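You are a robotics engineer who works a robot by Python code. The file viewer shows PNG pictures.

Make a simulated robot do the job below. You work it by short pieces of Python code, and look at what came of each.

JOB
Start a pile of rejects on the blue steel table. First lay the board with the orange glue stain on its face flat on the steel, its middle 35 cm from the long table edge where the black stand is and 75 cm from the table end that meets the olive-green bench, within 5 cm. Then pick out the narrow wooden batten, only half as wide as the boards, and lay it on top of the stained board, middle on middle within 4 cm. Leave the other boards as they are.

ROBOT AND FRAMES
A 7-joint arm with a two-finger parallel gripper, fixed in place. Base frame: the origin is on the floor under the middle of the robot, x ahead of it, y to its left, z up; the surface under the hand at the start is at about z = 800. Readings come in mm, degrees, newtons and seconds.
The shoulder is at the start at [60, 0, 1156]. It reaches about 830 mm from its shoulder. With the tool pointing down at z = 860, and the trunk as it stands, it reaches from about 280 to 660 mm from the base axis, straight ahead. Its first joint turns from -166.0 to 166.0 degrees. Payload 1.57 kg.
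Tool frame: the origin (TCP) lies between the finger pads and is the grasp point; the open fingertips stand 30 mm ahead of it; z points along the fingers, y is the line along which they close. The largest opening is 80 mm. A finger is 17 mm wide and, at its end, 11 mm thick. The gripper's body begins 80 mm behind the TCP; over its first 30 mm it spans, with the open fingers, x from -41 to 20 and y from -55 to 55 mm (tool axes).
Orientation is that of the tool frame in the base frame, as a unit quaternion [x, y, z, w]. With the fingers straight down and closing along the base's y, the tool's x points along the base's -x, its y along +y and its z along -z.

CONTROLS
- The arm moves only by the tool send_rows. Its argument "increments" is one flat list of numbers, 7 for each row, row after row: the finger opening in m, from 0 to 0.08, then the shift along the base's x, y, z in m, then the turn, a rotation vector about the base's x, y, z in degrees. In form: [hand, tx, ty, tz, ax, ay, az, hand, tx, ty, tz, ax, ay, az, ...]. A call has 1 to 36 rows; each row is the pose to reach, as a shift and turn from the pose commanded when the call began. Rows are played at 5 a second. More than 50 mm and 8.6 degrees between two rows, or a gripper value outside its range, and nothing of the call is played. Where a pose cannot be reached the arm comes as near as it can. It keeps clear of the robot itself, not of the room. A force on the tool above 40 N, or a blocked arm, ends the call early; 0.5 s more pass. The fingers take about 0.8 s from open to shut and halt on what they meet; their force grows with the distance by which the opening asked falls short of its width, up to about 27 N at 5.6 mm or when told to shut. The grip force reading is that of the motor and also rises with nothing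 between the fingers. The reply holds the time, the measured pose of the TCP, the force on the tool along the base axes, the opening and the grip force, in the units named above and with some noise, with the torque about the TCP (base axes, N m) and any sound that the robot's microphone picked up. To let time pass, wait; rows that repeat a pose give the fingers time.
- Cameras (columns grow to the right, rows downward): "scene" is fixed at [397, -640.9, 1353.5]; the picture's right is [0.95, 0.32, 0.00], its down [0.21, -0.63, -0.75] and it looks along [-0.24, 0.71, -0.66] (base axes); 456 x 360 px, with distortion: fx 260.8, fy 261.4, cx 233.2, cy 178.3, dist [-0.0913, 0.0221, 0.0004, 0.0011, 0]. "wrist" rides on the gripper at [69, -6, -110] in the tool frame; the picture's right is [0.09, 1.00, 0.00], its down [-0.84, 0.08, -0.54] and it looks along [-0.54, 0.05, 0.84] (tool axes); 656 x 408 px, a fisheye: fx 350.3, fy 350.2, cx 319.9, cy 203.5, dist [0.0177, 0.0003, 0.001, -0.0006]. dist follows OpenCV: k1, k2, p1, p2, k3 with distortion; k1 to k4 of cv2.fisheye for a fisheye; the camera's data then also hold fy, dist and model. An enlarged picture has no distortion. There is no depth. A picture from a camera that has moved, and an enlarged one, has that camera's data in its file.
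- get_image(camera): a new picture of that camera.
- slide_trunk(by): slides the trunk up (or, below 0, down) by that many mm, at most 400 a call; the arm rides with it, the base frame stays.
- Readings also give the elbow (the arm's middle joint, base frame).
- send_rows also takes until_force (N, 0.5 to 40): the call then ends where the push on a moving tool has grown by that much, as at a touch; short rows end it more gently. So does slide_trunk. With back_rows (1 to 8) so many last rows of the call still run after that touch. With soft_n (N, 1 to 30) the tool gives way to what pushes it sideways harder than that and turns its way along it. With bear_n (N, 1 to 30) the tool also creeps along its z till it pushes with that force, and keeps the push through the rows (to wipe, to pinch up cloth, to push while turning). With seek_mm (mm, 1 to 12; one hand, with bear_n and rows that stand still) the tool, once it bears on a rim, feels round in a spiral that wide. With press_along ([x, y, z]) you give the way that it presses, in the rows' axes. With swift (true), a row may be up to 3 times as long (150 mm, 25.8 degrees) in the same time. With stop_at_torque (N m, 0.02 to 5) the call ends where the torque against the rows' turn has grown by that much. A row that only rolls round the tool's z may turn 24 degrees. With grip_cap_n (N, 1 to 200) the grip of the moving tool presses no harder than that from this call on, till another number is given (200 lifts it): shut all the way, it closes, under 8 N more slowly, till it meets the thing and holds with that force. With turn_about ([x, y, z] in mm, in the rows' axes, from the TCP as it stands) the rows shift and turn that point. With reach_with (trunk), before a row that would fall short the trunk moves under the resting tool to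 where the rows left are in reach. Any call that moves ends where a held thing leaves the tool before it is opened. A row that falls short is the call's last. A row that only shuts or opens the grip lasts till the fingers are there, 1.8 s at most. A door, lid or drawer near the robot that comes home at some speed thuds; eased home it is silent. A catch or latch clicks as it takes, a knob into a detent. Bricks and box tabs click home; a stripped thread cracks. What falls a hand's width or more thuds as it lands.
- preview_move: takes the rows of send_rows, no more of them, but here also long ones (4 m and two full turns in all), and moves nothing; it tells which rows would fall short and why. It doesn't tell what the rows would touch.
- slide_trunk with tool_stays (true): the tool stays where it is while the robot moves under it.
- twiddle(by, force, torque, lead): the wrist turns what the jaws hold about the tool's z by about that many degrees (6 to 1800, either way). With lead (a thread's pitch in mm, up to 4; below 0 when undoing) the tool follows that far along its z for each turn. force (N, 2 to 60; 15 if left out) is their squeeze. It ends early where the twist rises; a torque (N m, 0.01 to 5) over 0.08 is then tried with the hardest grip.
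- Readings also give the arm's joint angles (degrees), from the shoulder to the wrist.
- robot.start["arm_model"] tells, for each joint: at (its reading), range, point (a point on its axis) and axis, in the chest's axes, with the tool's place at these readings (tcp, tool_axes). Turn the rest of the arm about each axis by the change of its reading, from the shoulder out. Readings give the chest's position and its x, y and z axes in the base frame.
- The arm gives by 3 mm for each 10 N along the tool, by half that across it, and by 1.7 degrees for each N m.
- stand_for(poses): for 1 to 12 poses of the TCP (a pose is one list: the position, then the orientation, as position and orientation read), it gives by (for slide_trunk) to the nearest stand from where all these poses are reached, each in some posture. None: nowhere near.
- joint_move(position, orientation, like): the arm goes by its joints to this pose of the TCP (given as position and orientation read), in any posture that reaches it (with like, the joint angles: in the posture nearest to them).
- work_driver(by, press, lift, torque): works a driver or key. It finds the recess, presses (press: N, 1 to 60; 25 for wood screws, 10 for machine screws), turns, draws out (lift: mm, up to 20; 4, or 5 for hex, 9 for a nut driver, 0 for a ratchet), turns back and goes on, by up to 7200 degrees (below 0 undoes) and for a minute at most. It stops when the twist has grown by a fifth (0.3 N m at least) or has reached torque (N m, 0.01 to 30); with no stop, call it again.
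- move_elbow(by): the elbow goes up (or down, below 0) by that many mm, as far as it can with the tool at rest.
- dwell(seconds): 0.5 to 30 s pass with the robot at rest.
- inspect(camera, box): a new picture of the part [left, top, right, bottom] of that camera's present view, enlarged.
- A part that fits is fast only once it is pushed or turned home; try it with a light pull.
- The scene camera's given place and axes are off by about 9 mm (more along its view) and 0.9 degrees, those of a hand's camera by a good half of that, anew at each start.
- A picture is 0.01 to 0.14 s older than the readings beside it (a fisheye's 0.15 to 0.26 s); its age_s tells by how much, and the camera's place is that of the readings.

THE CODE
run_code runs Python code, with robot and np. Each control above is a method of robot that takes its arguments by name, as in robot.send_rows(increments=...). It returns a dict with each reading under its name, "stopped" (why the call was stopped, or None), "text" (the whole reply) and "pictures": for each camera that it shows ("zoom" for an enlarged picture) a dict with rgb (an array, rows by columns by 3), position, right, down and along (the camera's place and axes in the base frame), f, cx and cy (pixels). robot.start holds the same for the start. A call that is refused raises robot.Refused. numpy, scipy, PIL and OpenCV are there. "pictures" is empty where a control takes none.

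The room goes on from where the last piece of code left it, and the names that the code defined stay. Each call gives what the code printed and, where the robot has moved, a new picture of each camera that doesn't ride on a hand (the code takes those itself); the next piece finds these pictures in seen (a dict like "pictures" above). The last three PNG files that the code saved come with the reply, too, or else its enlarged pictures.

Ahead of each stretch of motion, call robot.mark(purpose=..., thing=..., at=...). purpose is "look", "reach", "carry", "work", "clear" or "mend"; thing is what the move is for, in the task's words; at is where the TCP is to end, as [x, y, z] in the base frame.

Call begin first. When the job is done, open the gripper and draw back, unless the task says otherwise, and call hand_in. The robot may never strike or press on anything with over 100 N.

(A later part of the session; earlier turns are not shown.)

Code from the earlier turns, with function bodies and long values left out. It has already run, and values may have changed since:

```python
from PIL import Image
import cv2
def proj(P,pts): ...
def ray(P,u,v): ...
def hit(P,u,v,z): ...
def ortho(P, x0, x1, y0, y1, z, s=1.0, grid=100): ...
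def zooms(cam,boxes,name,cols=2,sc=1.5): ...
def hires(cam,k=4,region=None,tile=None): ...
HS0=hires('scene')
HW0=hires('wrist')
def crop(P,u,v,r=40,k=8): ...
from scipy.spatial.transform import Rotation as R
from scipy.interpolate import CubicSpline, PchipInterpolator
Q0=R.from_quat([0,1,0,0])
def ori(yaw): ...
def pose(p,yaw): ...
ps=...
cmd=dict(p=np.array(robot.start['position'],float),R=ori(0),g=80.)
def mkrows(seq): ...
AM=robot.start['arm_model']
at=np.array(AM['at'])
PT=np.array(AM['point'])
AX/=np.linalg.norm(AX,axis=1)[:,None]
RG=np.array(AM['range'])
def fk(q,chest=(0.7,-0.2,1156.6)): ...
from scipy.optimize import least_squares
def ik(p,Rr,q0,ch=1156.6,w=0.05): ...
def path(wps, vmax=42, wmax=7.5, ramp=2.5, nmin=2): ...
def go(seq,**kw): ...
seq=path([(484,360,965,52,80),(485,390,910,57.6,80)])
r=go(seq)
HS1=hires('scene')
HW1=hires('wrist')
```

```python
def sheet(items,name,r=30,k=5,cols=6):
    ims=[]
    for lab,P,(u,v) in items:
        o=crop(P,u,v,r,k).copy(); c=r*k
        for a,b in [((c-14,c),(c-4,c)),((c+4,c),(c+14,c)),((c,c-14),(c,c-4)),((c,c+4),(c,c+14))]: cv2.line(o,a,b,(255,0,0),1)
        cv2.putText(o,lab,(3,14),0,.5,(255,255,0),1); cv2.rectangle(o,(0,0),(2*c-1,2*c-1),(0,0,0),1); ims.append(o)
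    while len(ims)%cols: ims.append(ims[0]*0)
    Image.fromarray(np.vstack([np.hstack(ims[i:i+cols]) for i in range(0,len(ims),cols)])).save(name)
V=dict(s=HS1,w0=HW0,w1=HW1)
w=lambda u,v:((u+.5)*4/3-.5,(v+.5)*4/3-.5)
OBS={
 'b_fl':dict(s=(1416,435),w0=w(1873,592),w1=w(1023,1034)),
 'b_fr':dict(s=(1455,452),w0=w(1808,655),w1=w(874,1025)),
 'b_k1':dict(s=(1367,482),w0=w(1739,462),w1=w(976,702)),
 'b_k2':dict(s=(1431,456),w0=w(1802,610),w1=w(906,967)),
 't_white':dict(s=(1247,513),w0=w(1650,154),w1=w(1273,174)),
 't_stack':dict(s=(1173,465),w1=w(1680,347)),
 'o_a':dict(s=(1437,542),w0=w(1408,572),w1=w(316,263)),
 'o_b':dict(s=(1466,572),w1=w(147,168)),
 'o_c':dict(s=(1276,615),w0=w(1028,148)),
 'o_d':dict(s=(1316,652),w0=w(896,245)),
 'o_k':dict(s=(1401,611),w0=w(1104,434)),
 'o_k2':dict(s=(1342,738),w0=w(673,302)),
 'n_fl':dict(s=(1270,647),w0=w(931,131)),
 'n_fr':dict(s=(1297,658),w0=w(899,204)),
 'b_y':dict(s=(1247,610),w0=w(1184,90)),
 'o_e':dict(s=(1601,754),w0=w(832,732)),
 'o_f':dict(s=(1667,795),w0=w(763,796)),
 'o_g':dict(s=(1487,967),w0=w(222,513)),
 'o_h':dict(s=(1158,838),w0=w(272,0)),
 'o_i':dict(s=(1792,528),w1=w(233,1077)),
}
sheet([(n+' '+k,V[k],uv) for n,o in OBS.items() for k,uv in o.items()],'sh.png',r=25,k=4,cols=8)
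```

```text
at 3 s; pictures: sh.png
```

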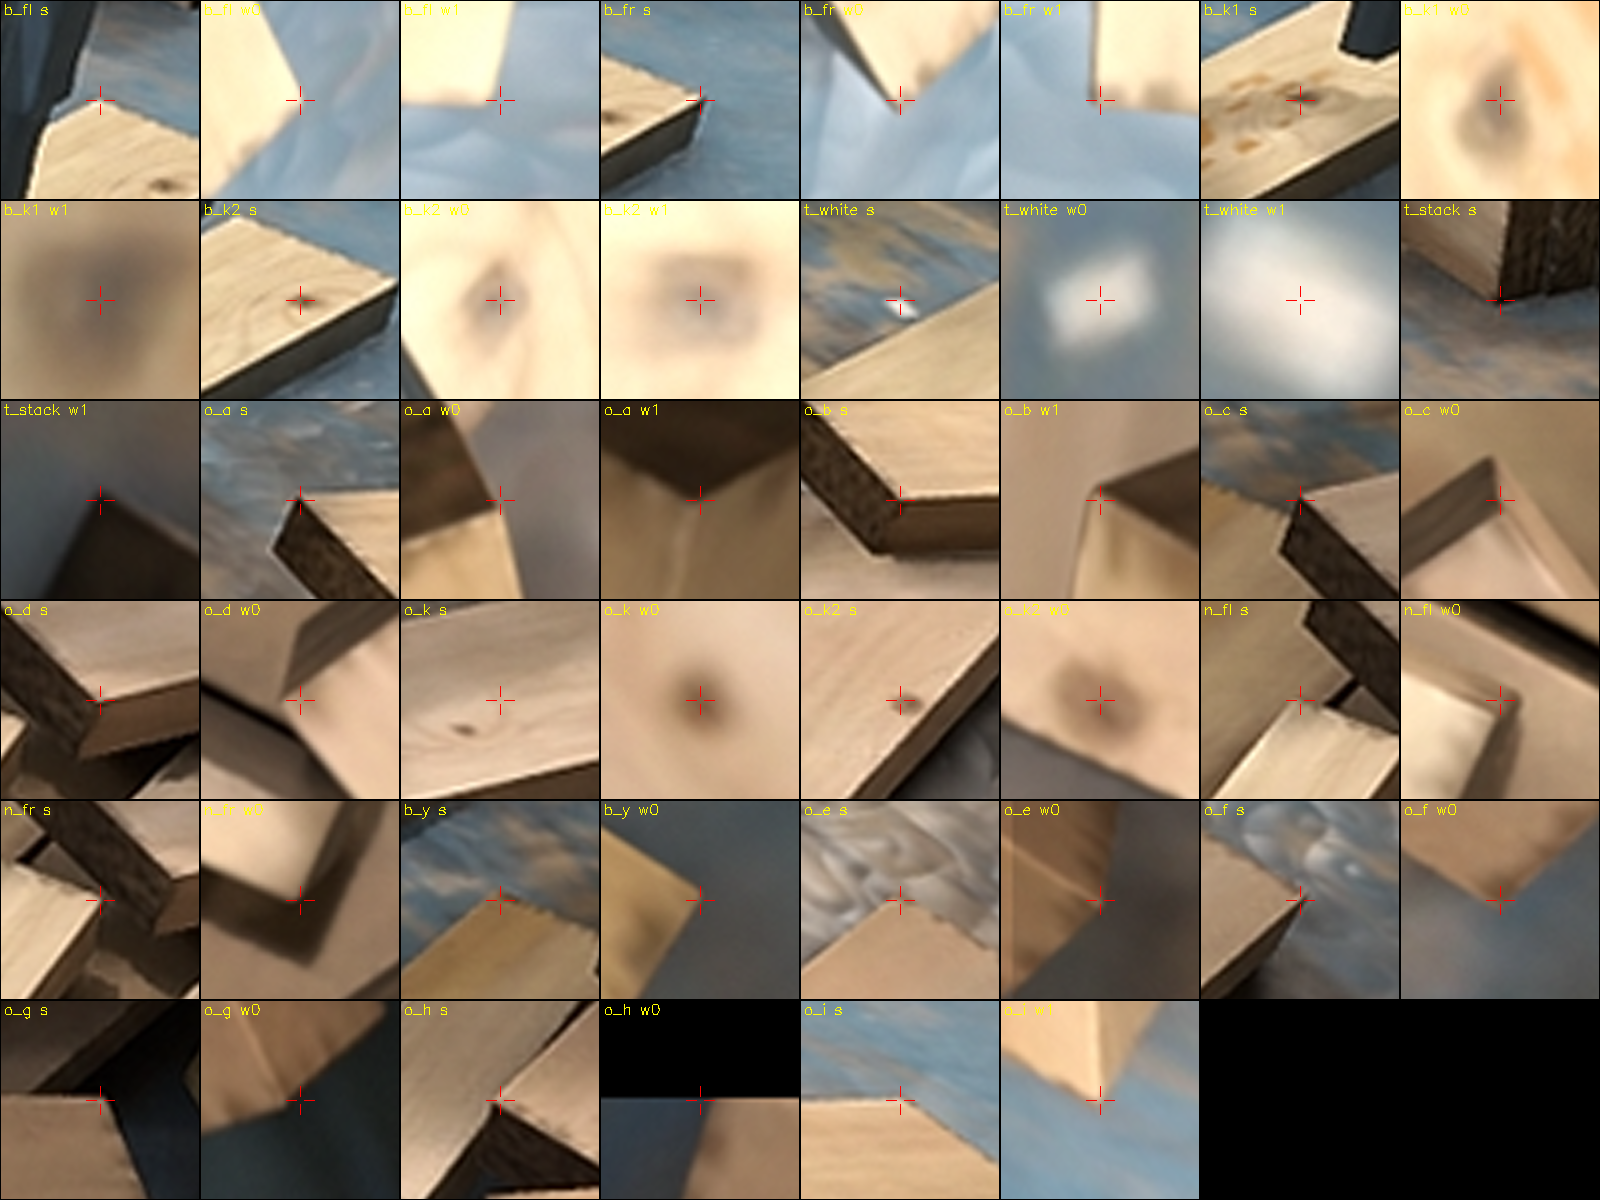

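```python
def adj(n,k,du,dv): OBS[n][k]=(OBS[n][k][0]+du,OBS[n][k][1]+dv)
OBS['o_k']['s']=(1392,618.5); del OBS['o_h']
adj('o_c','w0',0,3); adj('o_a','w0',0,3); adj('t_white','s',0,1.5); adj('b_fr','w0',-1,3); adj('b_fl','w1',-1,2); adj('b_fl','w0',1,2); adj('o_a','w1',-2,0); adj('o_b','w1',-2,-3)
adj('o_k2','s',1,1); adj('n_fl','w0',0,3); adj('n_fr','w0',-1,2); adj('o_g','s',1,-.5); adj('o_g','w0',-3,2); adj('o_f','w0',0,3); adj('o_d','w0',-3,1); adj('t_stack','w1',0,-3); adj('o_a','s',-1,-1.5); adj('n_fl','s',-1,0)
def corr(P,x):
    B=np.stack([P['right'],P['down'],P['along']],1); U_,_,Vt=np.linalg.svd(B); B=U_@Vt
    B2=B@R.from_rotvec(x[3:6],degrees=True).as_matrix()
    Q=dict(P); Q['position']=P['position']+B@x[:3]; Q['right'],Q['down'],Q['along']=B2.T
    return Q
r1=r
T=dict(w0=(np.array(robot.start['position']),R.from_quat(robot.start['orientation'])),w1=(np.array(r1['position']),R.from_quat(r1['orientation'])))
tp=lambda k,p:T[k][0]+T[k][1].apply(p)
FIX=[('w1',tp('w1',[8,-40,30]),w(728,484),12),('w1',tp('w1',[8,40,30]),w(1222,526),12),
     ('s',tp('w0',[0,-48,30]),(1383,460),3),('s',tp('w1',[4,45,30]),(1308,441),3),('s',tp('w1',[4,-45,30]),(1386,470),3)]
for k,p,uv,s in FIX: print(k,proj(V[k],p).round(),np.round(uv))
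def tri(obs,Vv):
    A=np.zeros((3,3)); b=np.zeros(3)
    for k,uv in obs.items():
        d=ray(Vv[k],*uv); M=np.eye(3)-np.outer(d,d); A+=M; b+=M@Vv[k]['position']
    return np.linalg.solve(A,b)
def BA(verbose=True):
    names=list(OBS); ws=[k for k in V if k[0]=='w']; n0=14+6*len(ws)
    x0=np.r_[np.zeros(12),800,16,np.zeros(6*len(ws)),np.concatenate([tri(OBS[n],V) if len(OBS[n])>1 else hit(V[list(OBS[n])[0]],*list(OBS[n].values())[0],800) for n in names])]
    def cams(x): return {k:(corr(V[k],x[6:12]+x[14+6*ws.index(k):20+6*ws.index(k)]) if k[0]=='w' else corr(V[k],x[:6])) for k in V}
    def f(x):
        C=cams(x); X=x[n0:].reshape(-1,3); res=[x[:3]/np.array([5,5,9]),x[3:6]/.6,x[6:9]/3.5,x[9:12]/.35,[(x[12]-800)/8,(x[13]-16)/1.5],x[14:n0]/np.tile([.8,.8,.8,.12,.12,.12],len(ws))]
        for k in V:
            idx=[i for i,n in enumerate(names) if k in OBS[n]]
            if idx: res.append(((proj(C[k],X[idx])-np.array([OBS[names[i]][k] for i in idx]))/(1.2 if k[0]=='s' else 2.5)).ravel())
        res.append([(p[2]-x[12]-(x[13] if n[0]=='b' else 0))/.5 for n,p in zip(names,X) if n[0] in 'tb'])
        for k,p,uv,s in FIX: res.append((proj(C[k],p)-uv)/s)
        return np.concatenate(res)
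    s=least_squares(f,x0,loss='soft_l1',f_scale=2); x=s.x; C=cams(x); X=dict(zip(names,x[n0:].reshape(-1,3)))
    print(x[:n0].round(2),s.cost); print('sd',np.sqrt(np.diag(np.linalg.inv(s.jac.T@s.jac)))[:14].round(2))
    if verbose:
        for n in names: print(n,X[n].round(1),{k:(proj(C[k],X[n])-uv).round(1).tolist() for k,uv in OBS[n].items()})
    return x,C,X
xb,C,X=BA()
for k,p,uv,s in FIX: print(k,proj(C[k],p).round(),np.round(uv))
sheet([('nl',HS1,(1164,566)),('nr',HS1,(1206,588)),('nlb',HS1,(1162,578)),('nrb',HS1,(1205,601))],'sh.png',r=25,k=8,cols=4)
```

```text
w1 [920. 554.] [971. 646.]
w1 [1636.  614.] [1630.  702.]
s [1382.  452.] [1383  460]
s [1303.  430.] [1308  441]
s [1380.  463.] [1386  470]
[ 2.2600e+00 -8.5000e-01  1.6100e+00  4.0000e-01 -3.0000e-01  1.4000e-01
 -2.0000e-02 -7.3400e+00 -1.6590e+01 -2.0000e-02 -6.1000e-01 -2.5000e-01
  7.9632e+02  1.4590e+01  5.0000e-02 -4.0000e-02  1.0000e-02 -2.0000e-02
 -2.0000e-02 -4.0000e-02 -5.0000e-02 -2.3000e-01 -3.6000e-01  1.0000e-02
 -3.0000e-02  2.0000e-02] 19.2419009091504
sd [3.38 2.94 5.44 0.17 0.18 0.25 1.31 1.41 1.95 0.23 0.22 0.22 2.26 1.28]
b_fl [575.1 608.6 810.8] {'s': [-0.5, -0.6], 'w0': [0.8, -1.5], 'w1': [-1.7, 0.5]}
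b_fr [619.  579.4 810.9] {'s': [0.3, -0.8], 'w0': [0.8, -1.3], 'w1': [-0.9, -0.3]}
b_k1 [520.9 465.7 810.9] {'s': [0.6, -0.1], 'w0': [-1.4, 2.4], 'w1': [1.8, -0.7]}
b_k2 [591.5 554.8 811. ] {'s': [0.6, 0.5], 'w0': [-1.2, 0.1], 'w1': [1.2, 0.2]}
t_white [402.  376.1 796.3] {'s': [0.5, 0.2], 'w0': [-0.1, 0.9], 'w1': [0.8, -0.4]}
t_stack [309.8 458.3 796.5] {'s': [-0.8, 1.1], 'w1': [-0.3, 0.6]}
o_a [575.5 289.5 849.7] {'s': [-0.0, 0.6], 'w0': [1.2, -0.6], 'w1': [-0.6, 0.0]}
o_b [600.6 247.1 847.1] {'s': [-0.4, 0.2], 'w1': [-0.2, 0.2]}
o_c [441.3 126.2 845. ] {'s': [0.1, 0.0], 'w0': [0.0, -0.1]}
o_d [476.5  86.9 843.1] {'s': [-0.2, 0.0], 'w0': [-0.0, 0.2]}
o_k [537.9 164.3 837.8] {'s': [-0.1, 0.0], 'w0': [-0.0, 0.2]}
o_k2 [505.5   8.9 824. ] {'s': [0.3, -0.0], 'w0': [-0.0, -0.5]}
n_fl [440.2  95.6 833.1] {'s': [-0.1, -0.0], 'w0': [-0.0, 0.1]}
n_fr [464.4  86.9 834. ] {'s': [1.2, 0.0], 'w0': [0.0, -1.6]}
b_y [418.  178.4 810.8] {'s': [-0.1, -0.9], 'w0': [-0.6, 0.3]}
o_e [704.6  69.8 811.7] {'s': [-0.9, 0.4], 'w0': [0.1, 2.0]}
o_f [748.6  36.8 812.1] {'s': [0.1, -0.1], 'w0': [-0.0, -0.3]}
o_g [ 593.1 -197.3  845.1] {'s': [-0.0, 0.0], 'w0': [0.0, 0.1]}
o_i [963.3 519.6 813.7] {'s': [-0.1, 0.2], 'w1': [-0.1, 0.3]}
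w1 [971. 639.] [971. 646.]
w1 [1620.  695.] [1630.  702.]
s [1384.  458.] [1383  460]
s [1306.  436.] [1308  441]
s [1383.  469.] [1386  470]
at 3 s; pictures: sh.png
```

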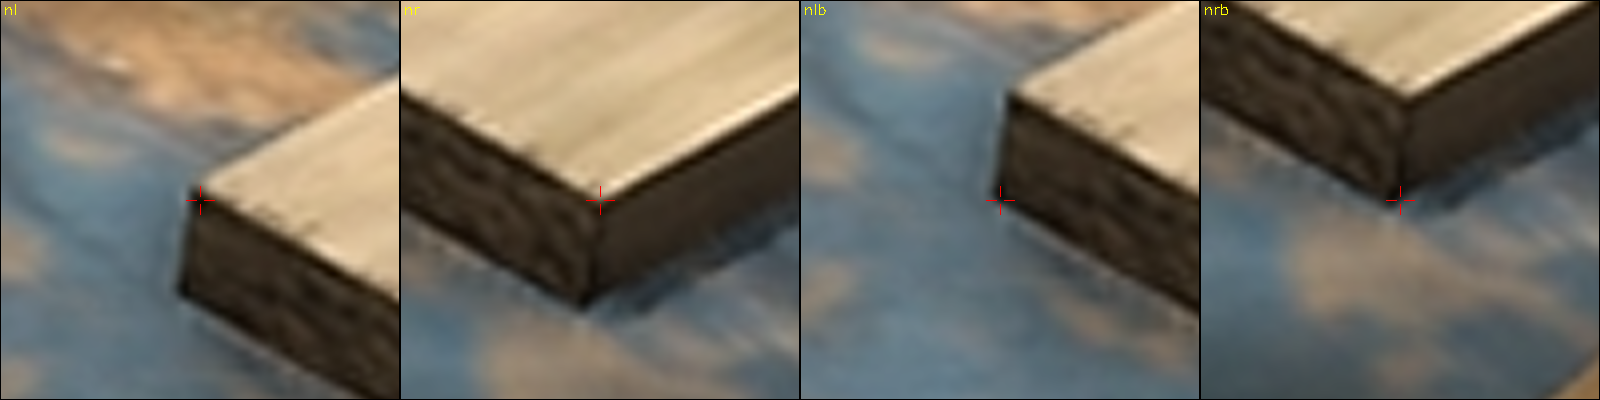

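```python
import inspect as _i
WP=np.array([3.5,3.5,3.5])
def BA(verbose=True):
    names=list(OBS); ws=[k for k in V if k[0]=='w']; n0=14+6*len(ws)
    x0=np.r_[np.zeros(12),800,16,np.zeros(6*len(ws)),np.concatenate([tri(OBS[n],V) for n in names])]
    def cams(x): return {k:(corr(V[k],x[6:12]+x[14+6*ws.index(k):20+6*ws.index(k)]) if k[0]=='w' else corr(V[k],x[:6])) for k in V}
    def f(x):
        C=cams(x); X=x[n0:].reshape(-1,3); res=[x[:3]/np.array([5,5,12]),x[3:6]/.6,x[6:9]/WP,x[9:12]/.4,[(x[12]-800)/8,(x[13]-15)/1.],x[14:n0]/np.tile([.8,.8,.8,.12,.12,.12],len(ws))]
        for k in V:
            idx=[i for i,n in enumerate(names) if k in OBS[n]]
            if idx: res.append(((proj(C[k],X[idx])-np.array([OBS[names[i]][k] for i in idx]))/(.8 if k[0]=='s' else 1.8)).ravel())
        res.append([(p[2]-x[12]-(x[13] if n[0]=='b' else 0))/.5 for n,p in zip(names,X) if n[0] in 'tb'])
        for k,p,uv,s in FIX: res.append((proj(C[k],p)-uv)/s)
        return np.concatenate(res)
    s=least_squares(f,x0,loss='soft_l1',f_scale=2); x=s.x; C=cams(x); X=dict(zip(names,x[n0:].reshape(-1,3)))
    print(x[:14].round(2).tolist(),s.cost); print('sd',np.sqrt(np.diag(np.linalg.inv(s.jac.T@s.jac)))[:14].round(2))
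    if verbose:
        for n in names: print(n,X[n].round(1),{k:(proj(C[k],X[n])-uv).round(1).tolist() for k,uv in OBS[n].items()})
    return x,C,X
def target(Cs,z):
    a=np.array([hit(Cs,*p,z)[:2] for p in [(166,574),(400,516),(608,467),(800,424),(1000,383)]])
    b=np.array([hit(Cs,*p,z)[:2] for p in [(166,574),(140,730),(107,930),(75,1170),(42,1430)]])
    na=np.linalg.svd(a-a.mean(0))[2][1]; nb=np.linalg.svd(b-b.mean(0))[2][1]
    na*=np.sign(na[0]); nb*=np.sign(nb[0])
    return np.linalg.solve([na,nb],[na@a.mean(0)+350,nb@b.mean(0)+750]),na,nb
FA=list(FIX)
for FIX,WP in [([],np.array([10,10,15])),(FA[2:],np.array([10,10,15])),(FA,np.array([6,6,12]))]:
    xb,C,X=BA(False); zt=xb[12]+xb[13]
    nl=hit(C['s'],1163,564.5,zt); nr=hit(C['s'],1206,588,zt)
    mid=(nl+nr+X['b_fl']+X['b_fr'])/4; d=(X['b_fl']+X['b_fr']-nl-nr)/2
    print('mid',mid.round(1),'len',np.linalg.norm(d),'yaw',np.degrees(np.arctan2(d[1],d[0])),'w',np.linalg.norm(nl-nr),'bottom',proj(C['s'],nr-[0,0,15]),target(C['s'],xb[12]))
    print([hit(C['w1'],*w(*p),zt).round(1) for p in [(941,5),(1211,5),(908,410),(1148,410)]])
```

```text
[0.99, -0.24, -1.59, 0.42, -0.24, 0.13, 0.1, -5.76, -18.25, 0.01, -0.71, -0.23, 797.21, 14.05] 13.313382006182646
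sd [4.   4.18 8.9  0.17 0.22 0.25 2.33 3.9  4.5  0.24 0.24 0.25 5.14 0.9 ]
mid [477.8 405.1 811.2] len 452.28576521849965 yaw 57.6095126423471 w 52.08002557812958 bottom [1203.42537159  601.32640423] (array([143.11377956, 207.67636091]), array([ 0.70471262, -0.70949286]), array([0.71272934, 0.70143915]))
[array([451.7, 312.8, 811.3]), array([403.1, 335.5, 811.3]), array([499.1, 387.4, 811.3]), array([450.9, 411.5, 811.3])]
[2.63, -1.09, 0.02, 0.43, -0.35, 0.08, 1.28, -6.08, -18.58, 0.06, -0.67, -0.32, 798.0, 14.02] 14.699609534497437
sd [3.83 2.81 5.65 0.16 0.2  0.24 1.77 1.85 2.03 0.24 0.22 0.24 2.13 0.91]
mid [476. 405. 812.] len 450.8425731641263 yaw 57.70173855011819 w 51.996837533618994 bottom [1203.43126217  601.35718575] (array([143.46891645, 208.37456392]), array([ 0.70545961, -0.70875012]), array([0.71105816, 0.7031332 ]))
[array([450.2, 313. , 812. ]), array([401.7, 335.6, 812. ]), array([497.4, 387.5, 812. ]), array([449.3, 411.4, 812. ])]
[1.13, -1.4, 0.9, 0.38, -0.25, 0.13, 0.31, -7.21, -18.3, 0.0, -0.75, -0.26, 797.6, 14.11] 16.77136352737343
sd [3.28 2.75 5.37 0.15 0.17 0.23 1.32 1.37 1.85 0.23 0.22 0.22 2.05 0.89]
mid [476.5 403.3 811.7] len 450.12954644522523 yaw 57.587650770230326 w 51.885584365580556 bottom [1203.41848153  601.36503919] (array([145.62341318, 207.50759399]), array([ 0.70409436, -0.71010642]), array([0.71280467, 0.7013626 ]))
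[array([450.8, 311.5, 811.7]), array([402.4, 334.1, 811.7]), array([498. , 385.8, 811.7]), array([450. , 409.7, 811.7])]
at 3 s; pictures: none, as the robot has not moved
```

```python
cmd['p']=np.array([484.5,390.4,907.5])
seq=path([(477,403,865,57.6,80),(476.5,403.5,833,57.6,80)],vmax=25,ramp=2)
seq+= [(seq[-1][0],seq[-1][1],0.)]
print(len(seq),robot.preview_move(increments=mkrows(seq))['text'])
robot.mark(purpose='reach',thing='board with the orange glue stain',at=[476.5,403.5,833])
r=go(seq); r2=r
HS2=hires('scene',region=(228,0,456,180)); HW2=hires('wrist')
Image.fromarray(HS2['rgb'][200:720,1000:1700]).resize((1400,1040),Image.BICUBIC).save('hs1.png')
Image.fromarray(HW2['rgb']).resize((1968,1224),Image.LANCZOS).save('hw1.png')
```

```text
7 every row is in reach
time: 5.5
position: [475.7, 402.6, 834.9]
orientation: [-0.482, 0.876, -0.002, -0.002]
contact_force: [1.3, 0.3, -0.7]
moment: [0.0, 0.02, -0.02]
finger_gap: 52.8
grip_force: 26.7
joint angles: [-25.3, 79.5, -88.2, 37.2, 82.1, -83.0, 5.3]
elbow: [312.4, 149.1, 1104.9]
joints allow a turn about the tool's z of: [160.0, -170.0]
trunk travel left (down, up): [-531.0, 459.0]
chest position: [0.7, -0.2, 1156.1]
chest axes: [[1.0, 0.0, 0.0], [0.0, 1.0, 0.0], [0.0, 0.0, 1.0]]
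at 6 s; pictures: scene, hs1.png, hw1.png
```

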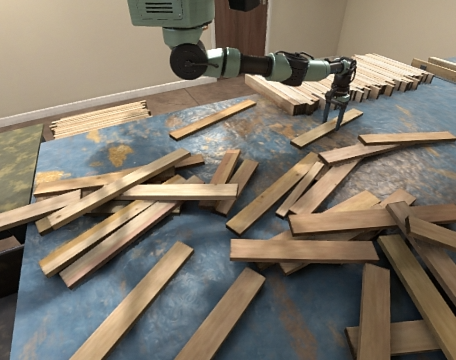

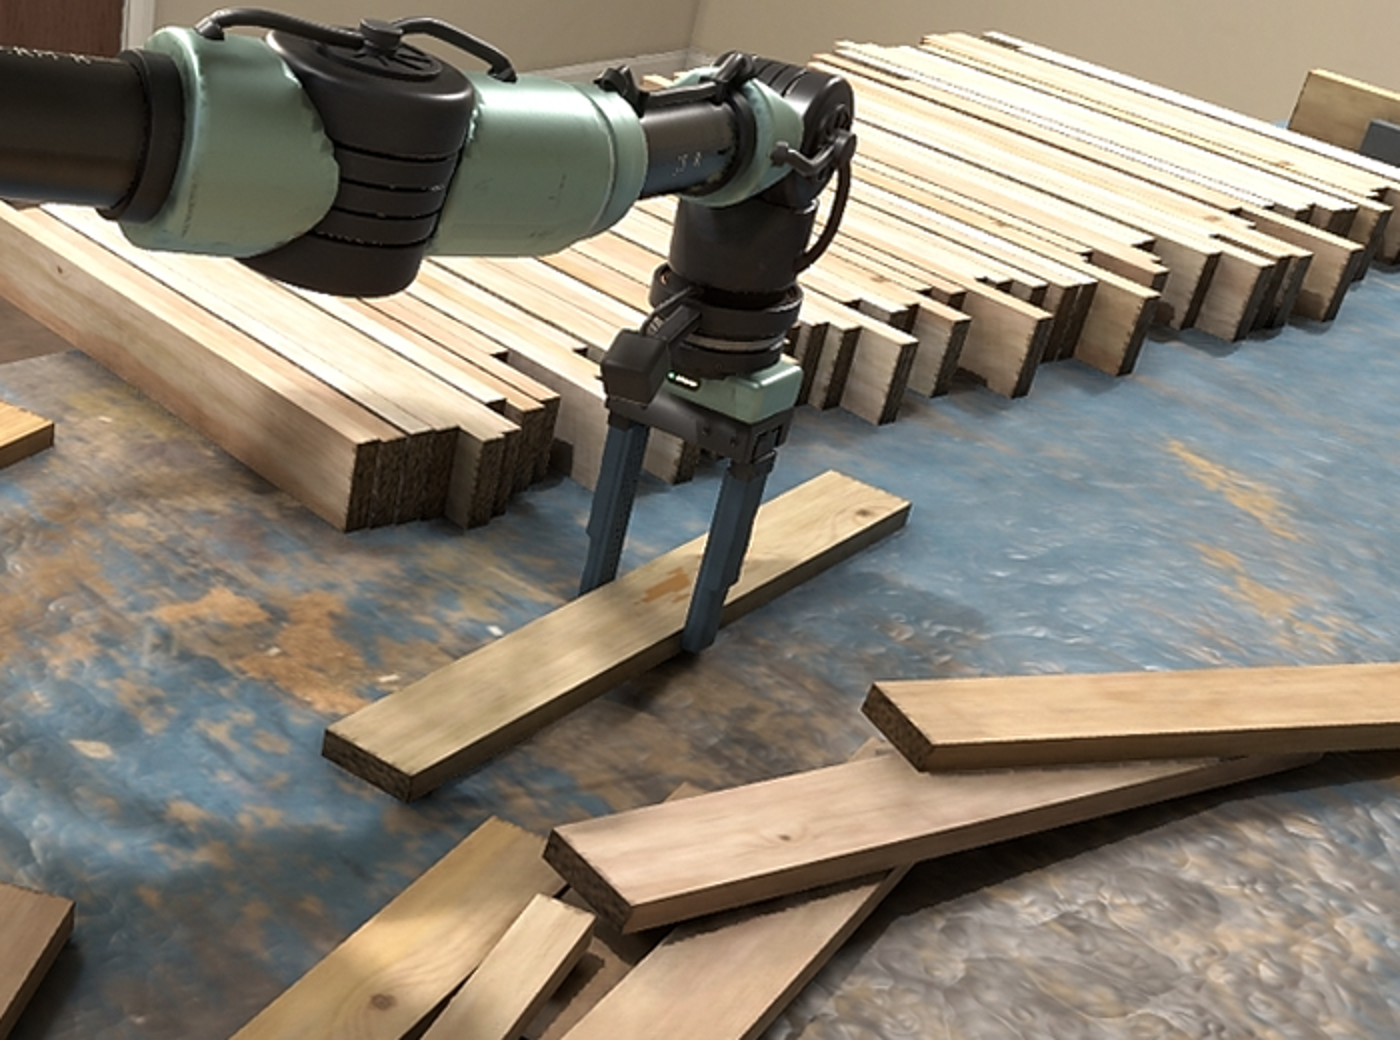

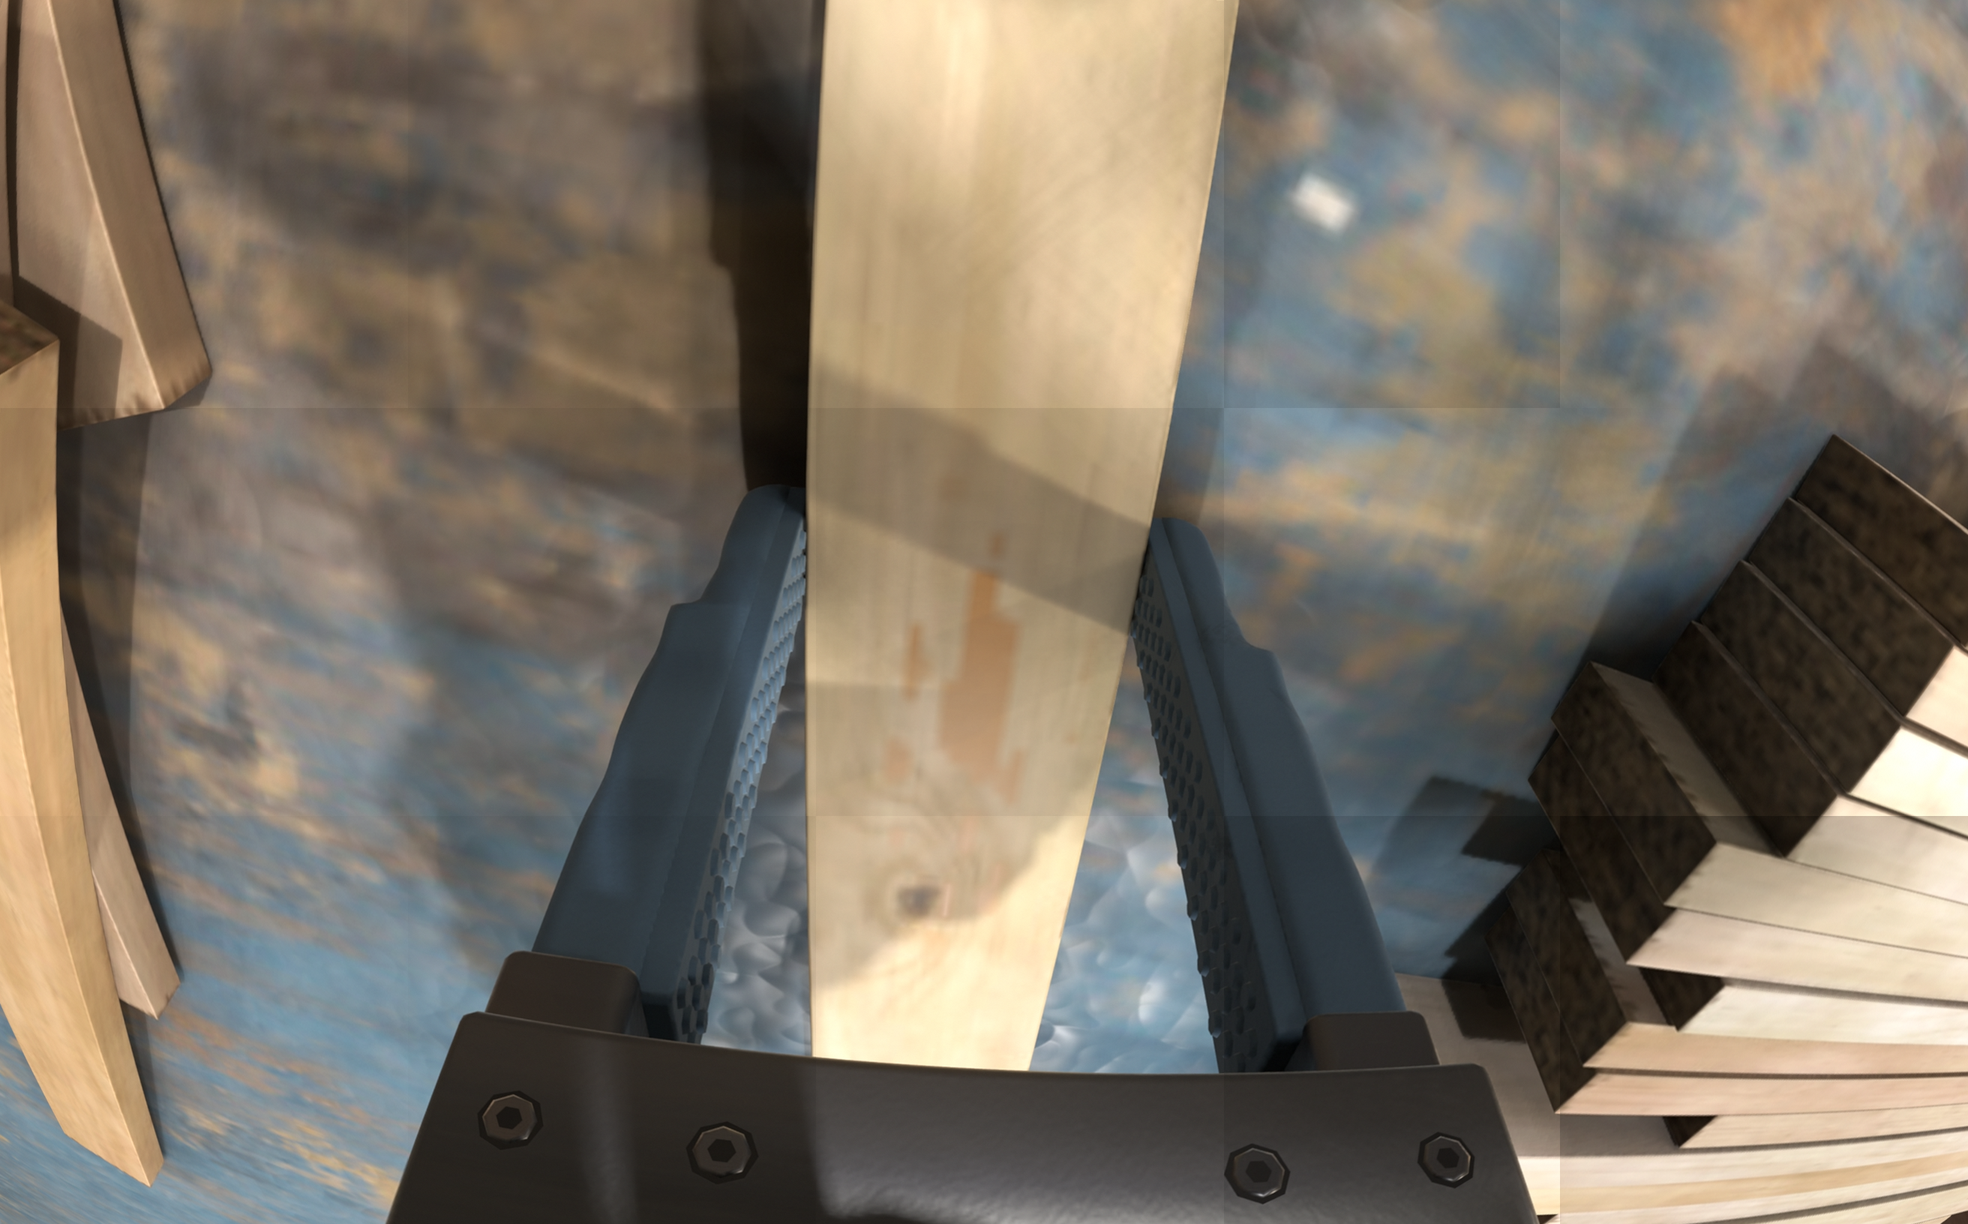

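```python
V['w2']=HW2; T['w2']=(np.array(r2['position']),R.from_quat(r2['orientation']))
OBS['t_white']['w2']=w(1324,203); OBS['t_stack']['w2']=w(1833,434); OBS['o_i']['w2']=w(150,1186)
OBS['o_s1']=dict(s=(1179,421.5),w1=w(1804,432),w2=w(1955,646))
OBS['o_j']=dict(w1=w(412,307),w2=w(164,409))
xb,C,X=BA(True)
tg,na,nb=target(C['s'],xb[12]); print(tg,na,nb)
def rect(c,yaw,L,Wd):
    u=np.array([np.cos(np.radians(yaw)),np.sin(np.radians(yaw))]); v=np.array([-u[1],u[0]])
    return np.array([c+a*L/2*u+b*Wd/2*v for a,b in [(1,1),(1,-1),(-1,-1),(-1,1)]])
im=ortho(C['s'],-300,700,-200,700,805,s=.8)
for yaw,col in [(45,(255,0,0)),(57.6,(0,255,0))]:
    q=rect(tg,yaw,450,53); cv2.polylines(im,[np.int32(np.c_[(q[:,0]+300)/.8,(700-q[:,1])/.8])],True,col,1)
Image.fromarray(im).save('o3.png')
```

```text
[0.99, -1.26, 1.27, 0.4, -0.25, 0.12, 0.06, -7.73, -18.27, -0.04, -0.71, -0.26, 798.12, 14.03] 137.17683108745507
sd [3.18 2.69 4.91 0.14 0.16 0.22 1.15 1.24 1.79 0.22 0.2  0.22 1.95 0.89]
b_fl [574.9 607.5 812. ] {'s': [-0.4, -0.4], 'w0': [0.9, -1.2], 'w1': [-1.6, 0.4]}
b_fr [618.8 578.3 812.1] {'s': [0.4, -0.6], 'w0': [0.9, -1.1], 'w1': [-0.7, -0.5]}
b_k1 [520.6 464.8 812.2] {'s': [0.6, -0.1], 'w0': [-1.3, 2.5], 'w1': [1.9, -0.7]}
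b_k2 [591.2 553.6 812.4] {'s': [0.6, 0.6], 'w0': [-1.1, 0.3], 'w1': [1.5, 0.0]}
t_white [401.6 375.  798. ] {'s': [0.4, -0.1], 'w0': [0.2, 0.4], 'w1': [1.3, -2.0], 'w2': [-0.6, 1.0]}
t_stack [309.6 456.8 798.5] {'s': [-0.8, 0.6], 'w1': [1.8, -1.7], 'w2': [-2.1, 1.5]}
o_a [574.9 288.6 851.1] {'s': [-0.1, 0.5], 'w0': [0.9, -0.7], 'w1': [-0.6, 0.1]}
o_b [600.  246.1 848.5] {'s': [-0.3, 0.2], 'w1': [-0.3, 0.2]}
o_c [440.7 125.6 846. ] {'s': [-0.0, -0.0], 'w0': [-0.0, 0.0]}
o_d [475.9  86.3 844.2] {'s': [-0.2, 0.0], 'w0': [-0.0, 0.4]}
o_k [537.4 163.7 838.9] {'s': [-0.1, 0.0], 'w0': [-0.0, 0.2]}
o_k2 [504.9   8.1 825.2] {'s': [0.2, -0.0], 'w0': [-0.0, -0.4]}
n_fl [439.6  95.  834.1] {'s': [-0.2, -0.0], 'w0': [-0.0, 0.3]}
n_fr [463.8  86.3 835. ] {'s': [1.1, 0.0], 'w0': [0.0, -1.6]}
b_y [417.5 177.9 811.9] {'s': [-0.2, -1.0], 'w0': [-0.7, 0.5]}
o_e [704.   68.9 813.2] {'s': [-0.7, 0.3], 'w0': [0.1, 1.9]}
o_f [747.8  35.9 813.6] {'s': [0.2, -0.1], 'w0': [-0.0, -0.7]}
o_g [ 592.2 -198.2  846.7] {'s': [0.0, -0.0], 'w0': [-0.0, -0.1]}
o_i [962.7 518.4 815.5] {'s': [-0.0, 0.0], 'w1': [0.8, 1.3], 'w2': [-0.9, -1.1]}
o_s1 [307.5 483.4 839.7] {'s': [-0.2, 0.3], 'w1': [-23.8, 83.2], 'w2': [5.5, -3.2]}
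o_j [584.5 306.4 815.6] {'w1': [-0.2, -0.5], 'w2': [0.2, 0.4]}
[146.66962156 207.33170779] [ 0.70468229 -0.70952299] [0.7126831  0.70148614]
at 6 s; pictures: o3.png
```

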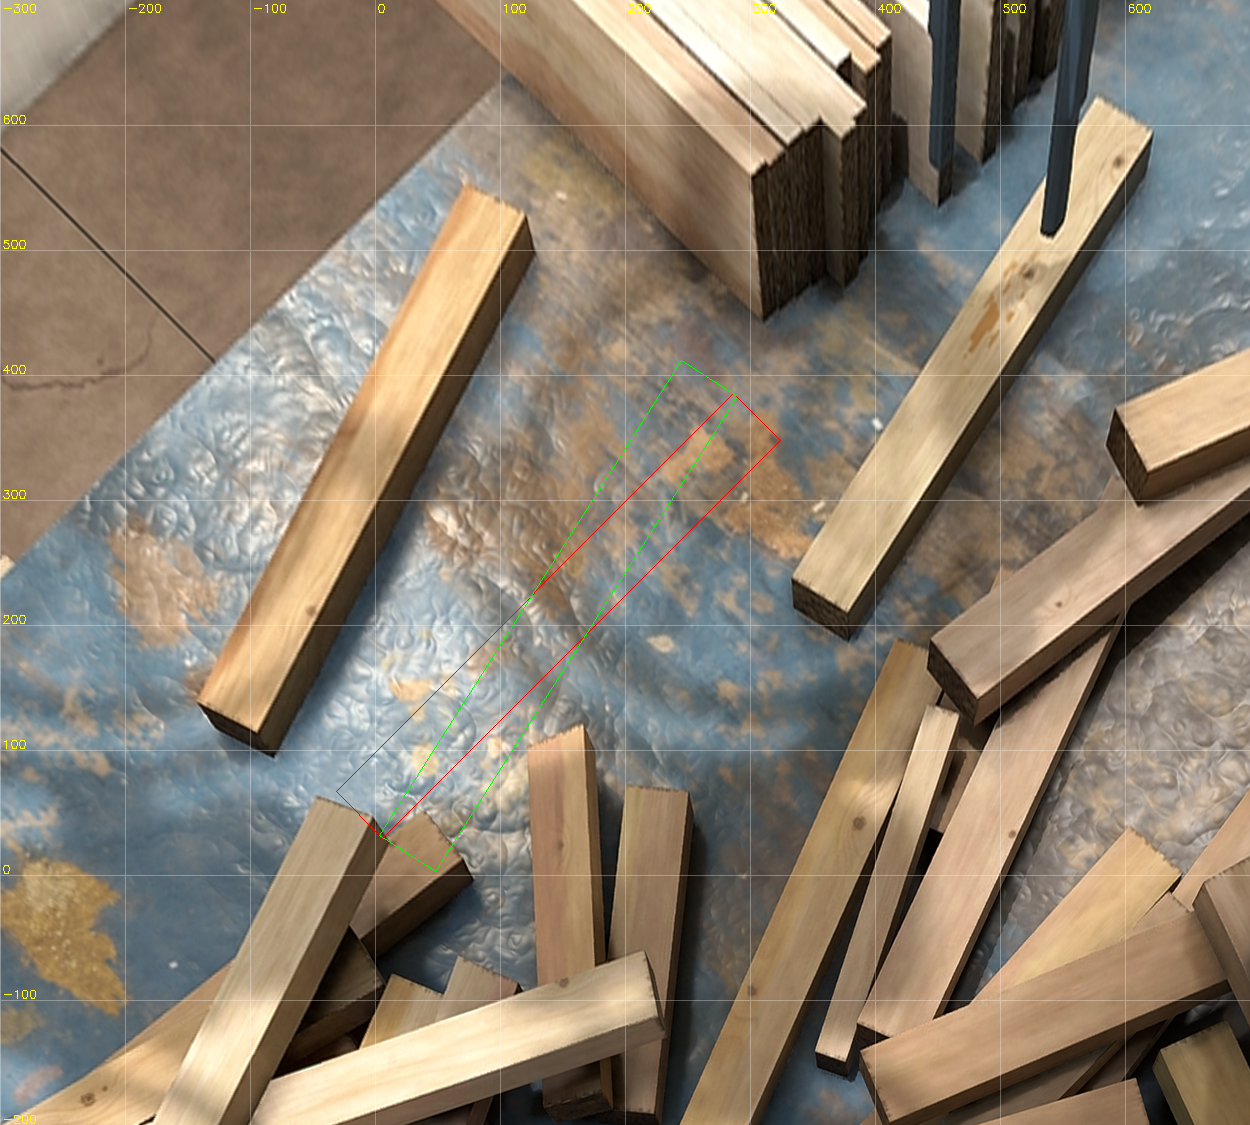

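```python
del OBS['o_s1']
seq=path([(472,399,875,57.6,0),(420,362,905,55,0),(230,250,905,43,0),(152,212,882,41,0)],vmax=38,ramp=3)
pv=robot.preview_move(increments=mkrows(seq))['text']; print(len(seq),pv)
if pv.startswith('every'):
    robot.mark(purpose='carry',thing='board with the orange glue stain',at=[152,212,835])
    r=go(seq); r3=r
    HS3=hires('scene'); HW3=hires('wrist')
    Image.fromarray(HS3['rgb'][250:850,550:1350]).resize((1600,1200),Image.BICUBIC).save('hs1.png')
    Image.fromarray(HW3['rgb']).resize((1968,1224),Image.LANCZOS).save('hw1.png')
```

```text
15 every row is in reach
time: 7.3
position: [352.2, 319.5, 905.8]
orientation: [-0.424, 0.906, 0.001, 0.001]
contact_force: [0.1, 0.2, -0.1]
moment: [0.02, 0.03, 0.0]
finger_gap: 0.0
grip_force: 21.0
joint angles: [2.6, 84.1, -89.3, 100.1, 84.2, -91.5, 47.2]
elbow: [357.6, 16.2, 1127.7]
joints allow a turn about the tool's z of: [130.0, -220.0]
trunk travel left (down, up): [-530.0, 460.0]
chest position: [-0.3, -0.8, 1155.7]
chest axes: [[1.0, 0.0, 0.0002], [0.0, 1.0, 0.0002], [-0.0002, -0.0002, 1.0]]
stopped in row 8: the held thing left the tool; the commanded pose is now the measured one
at 7 s; pictures: scene, hs1.png, hw1.png
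```

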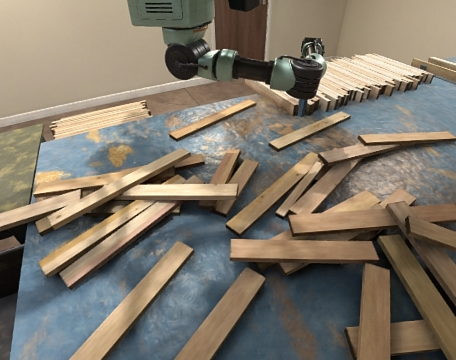

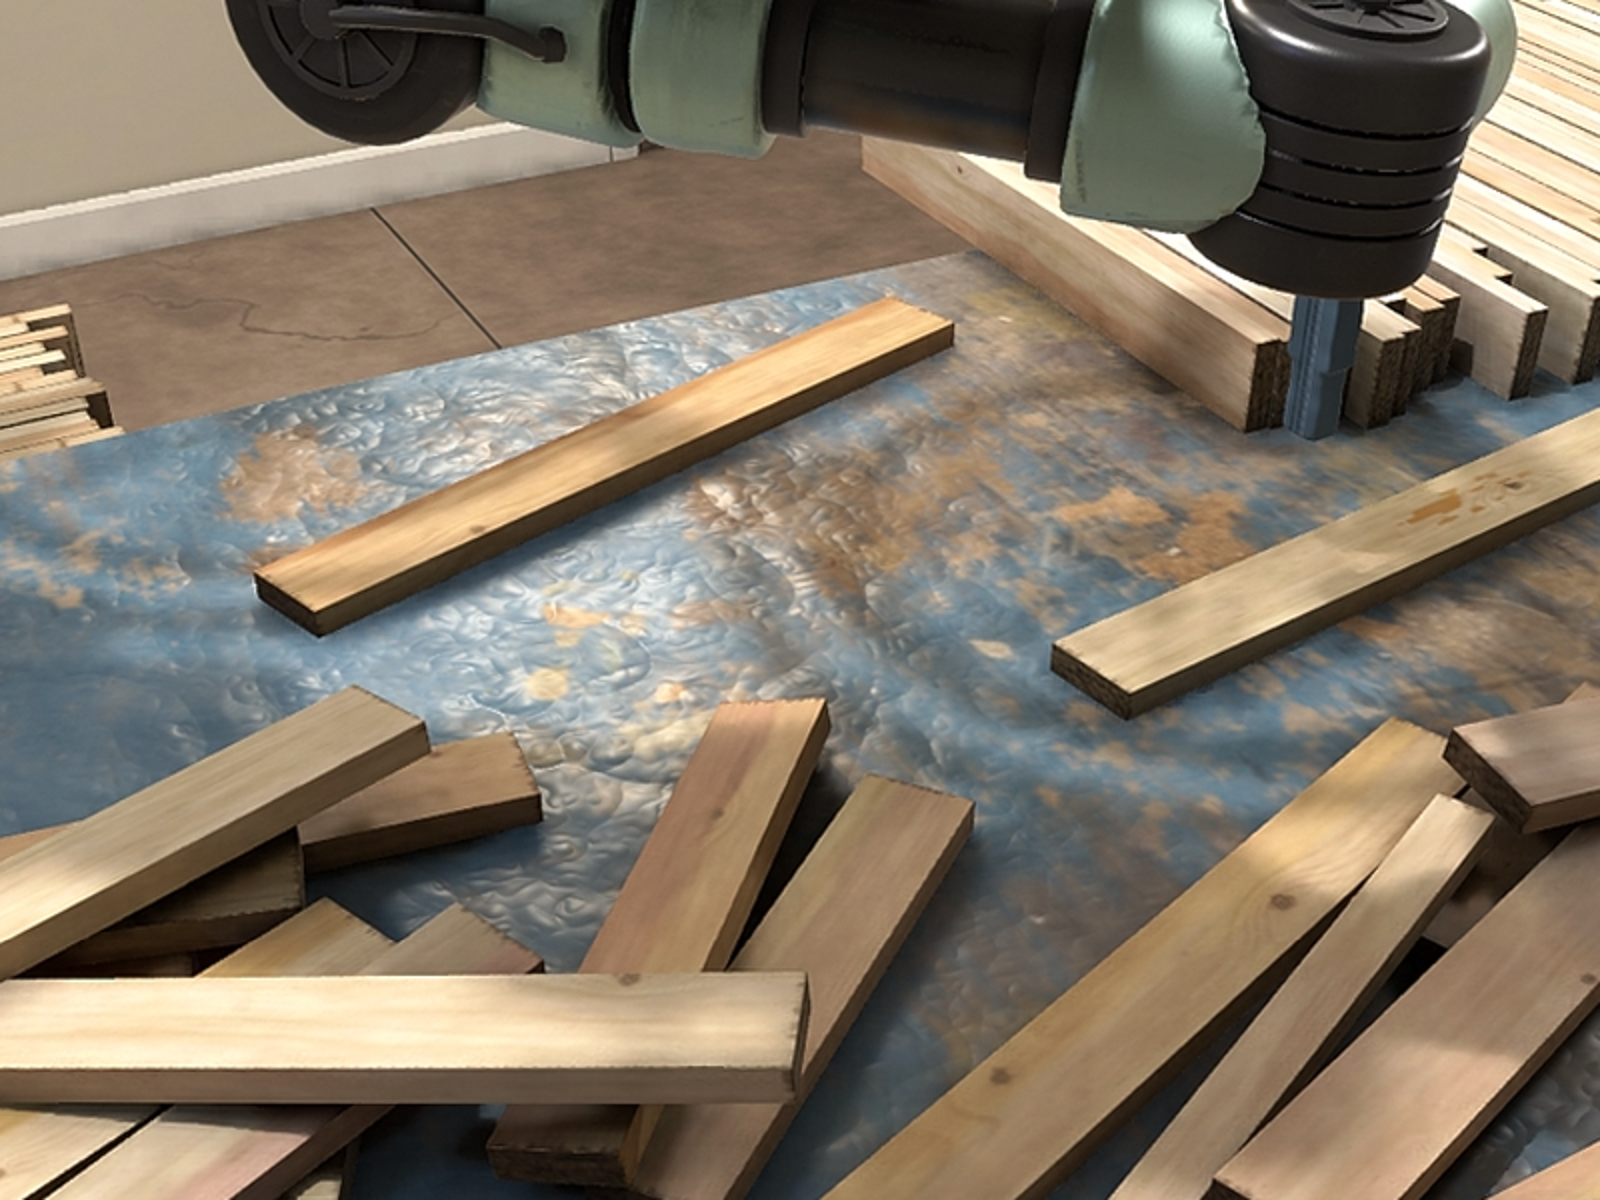

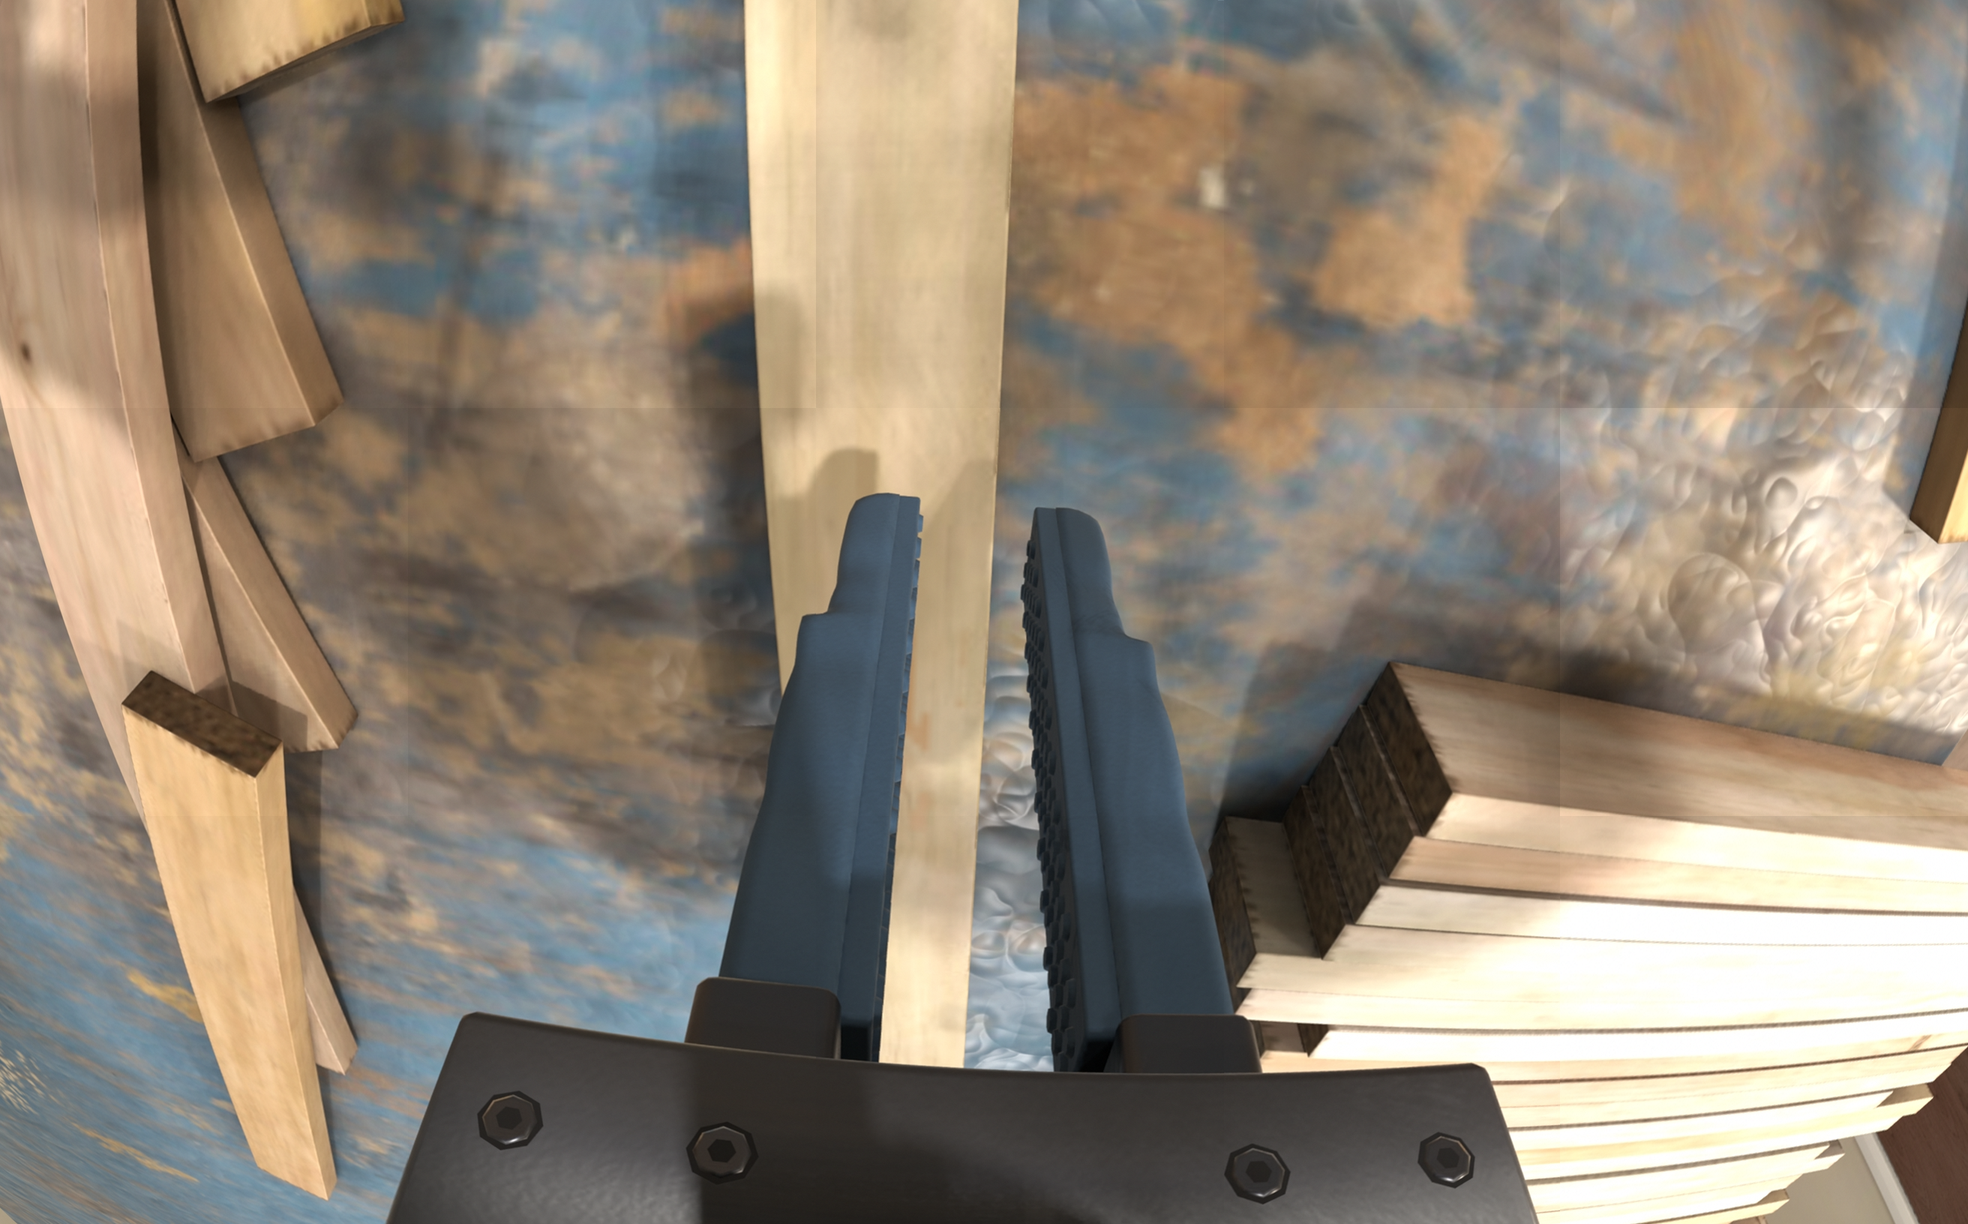

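```python
import time
time.sleep(0.6)
r=robot.get_image(camera='wrist'); print(r['text'])
HS3=hires('scene'); HW3=hires('wrist'); print(HW3['position'],HW3['age_s'])
Cs=corr(HS3,xb[:6]); Cw=corr(HW3,xb[6:12])
Image.fromarray(np.hstack([ortho(Cs,200,650,150,620,812,s=.55,grid=50),ortho(Cw,200,650,150,620,812,s=.55,grid=50)])).save('o4.png')
Image.fromarray(cv2.absdiff(HS3['rgb'],HS0['rgb'])).resize((1368,1080)).save('df.png')
Image.fromarray(np.hstack([crop(HW2,*w(800,540),r=110,k=3),crop(HW2,*w(1150,570),r=110,k=3),crop(HS2,1330,500,r=55,k=6)])).save('sh.png')
```

```text
taken
[ 310.7  260.4 1015.2] 0.221
at 7 s; pictures: o4.png, df.png, sh.png
```

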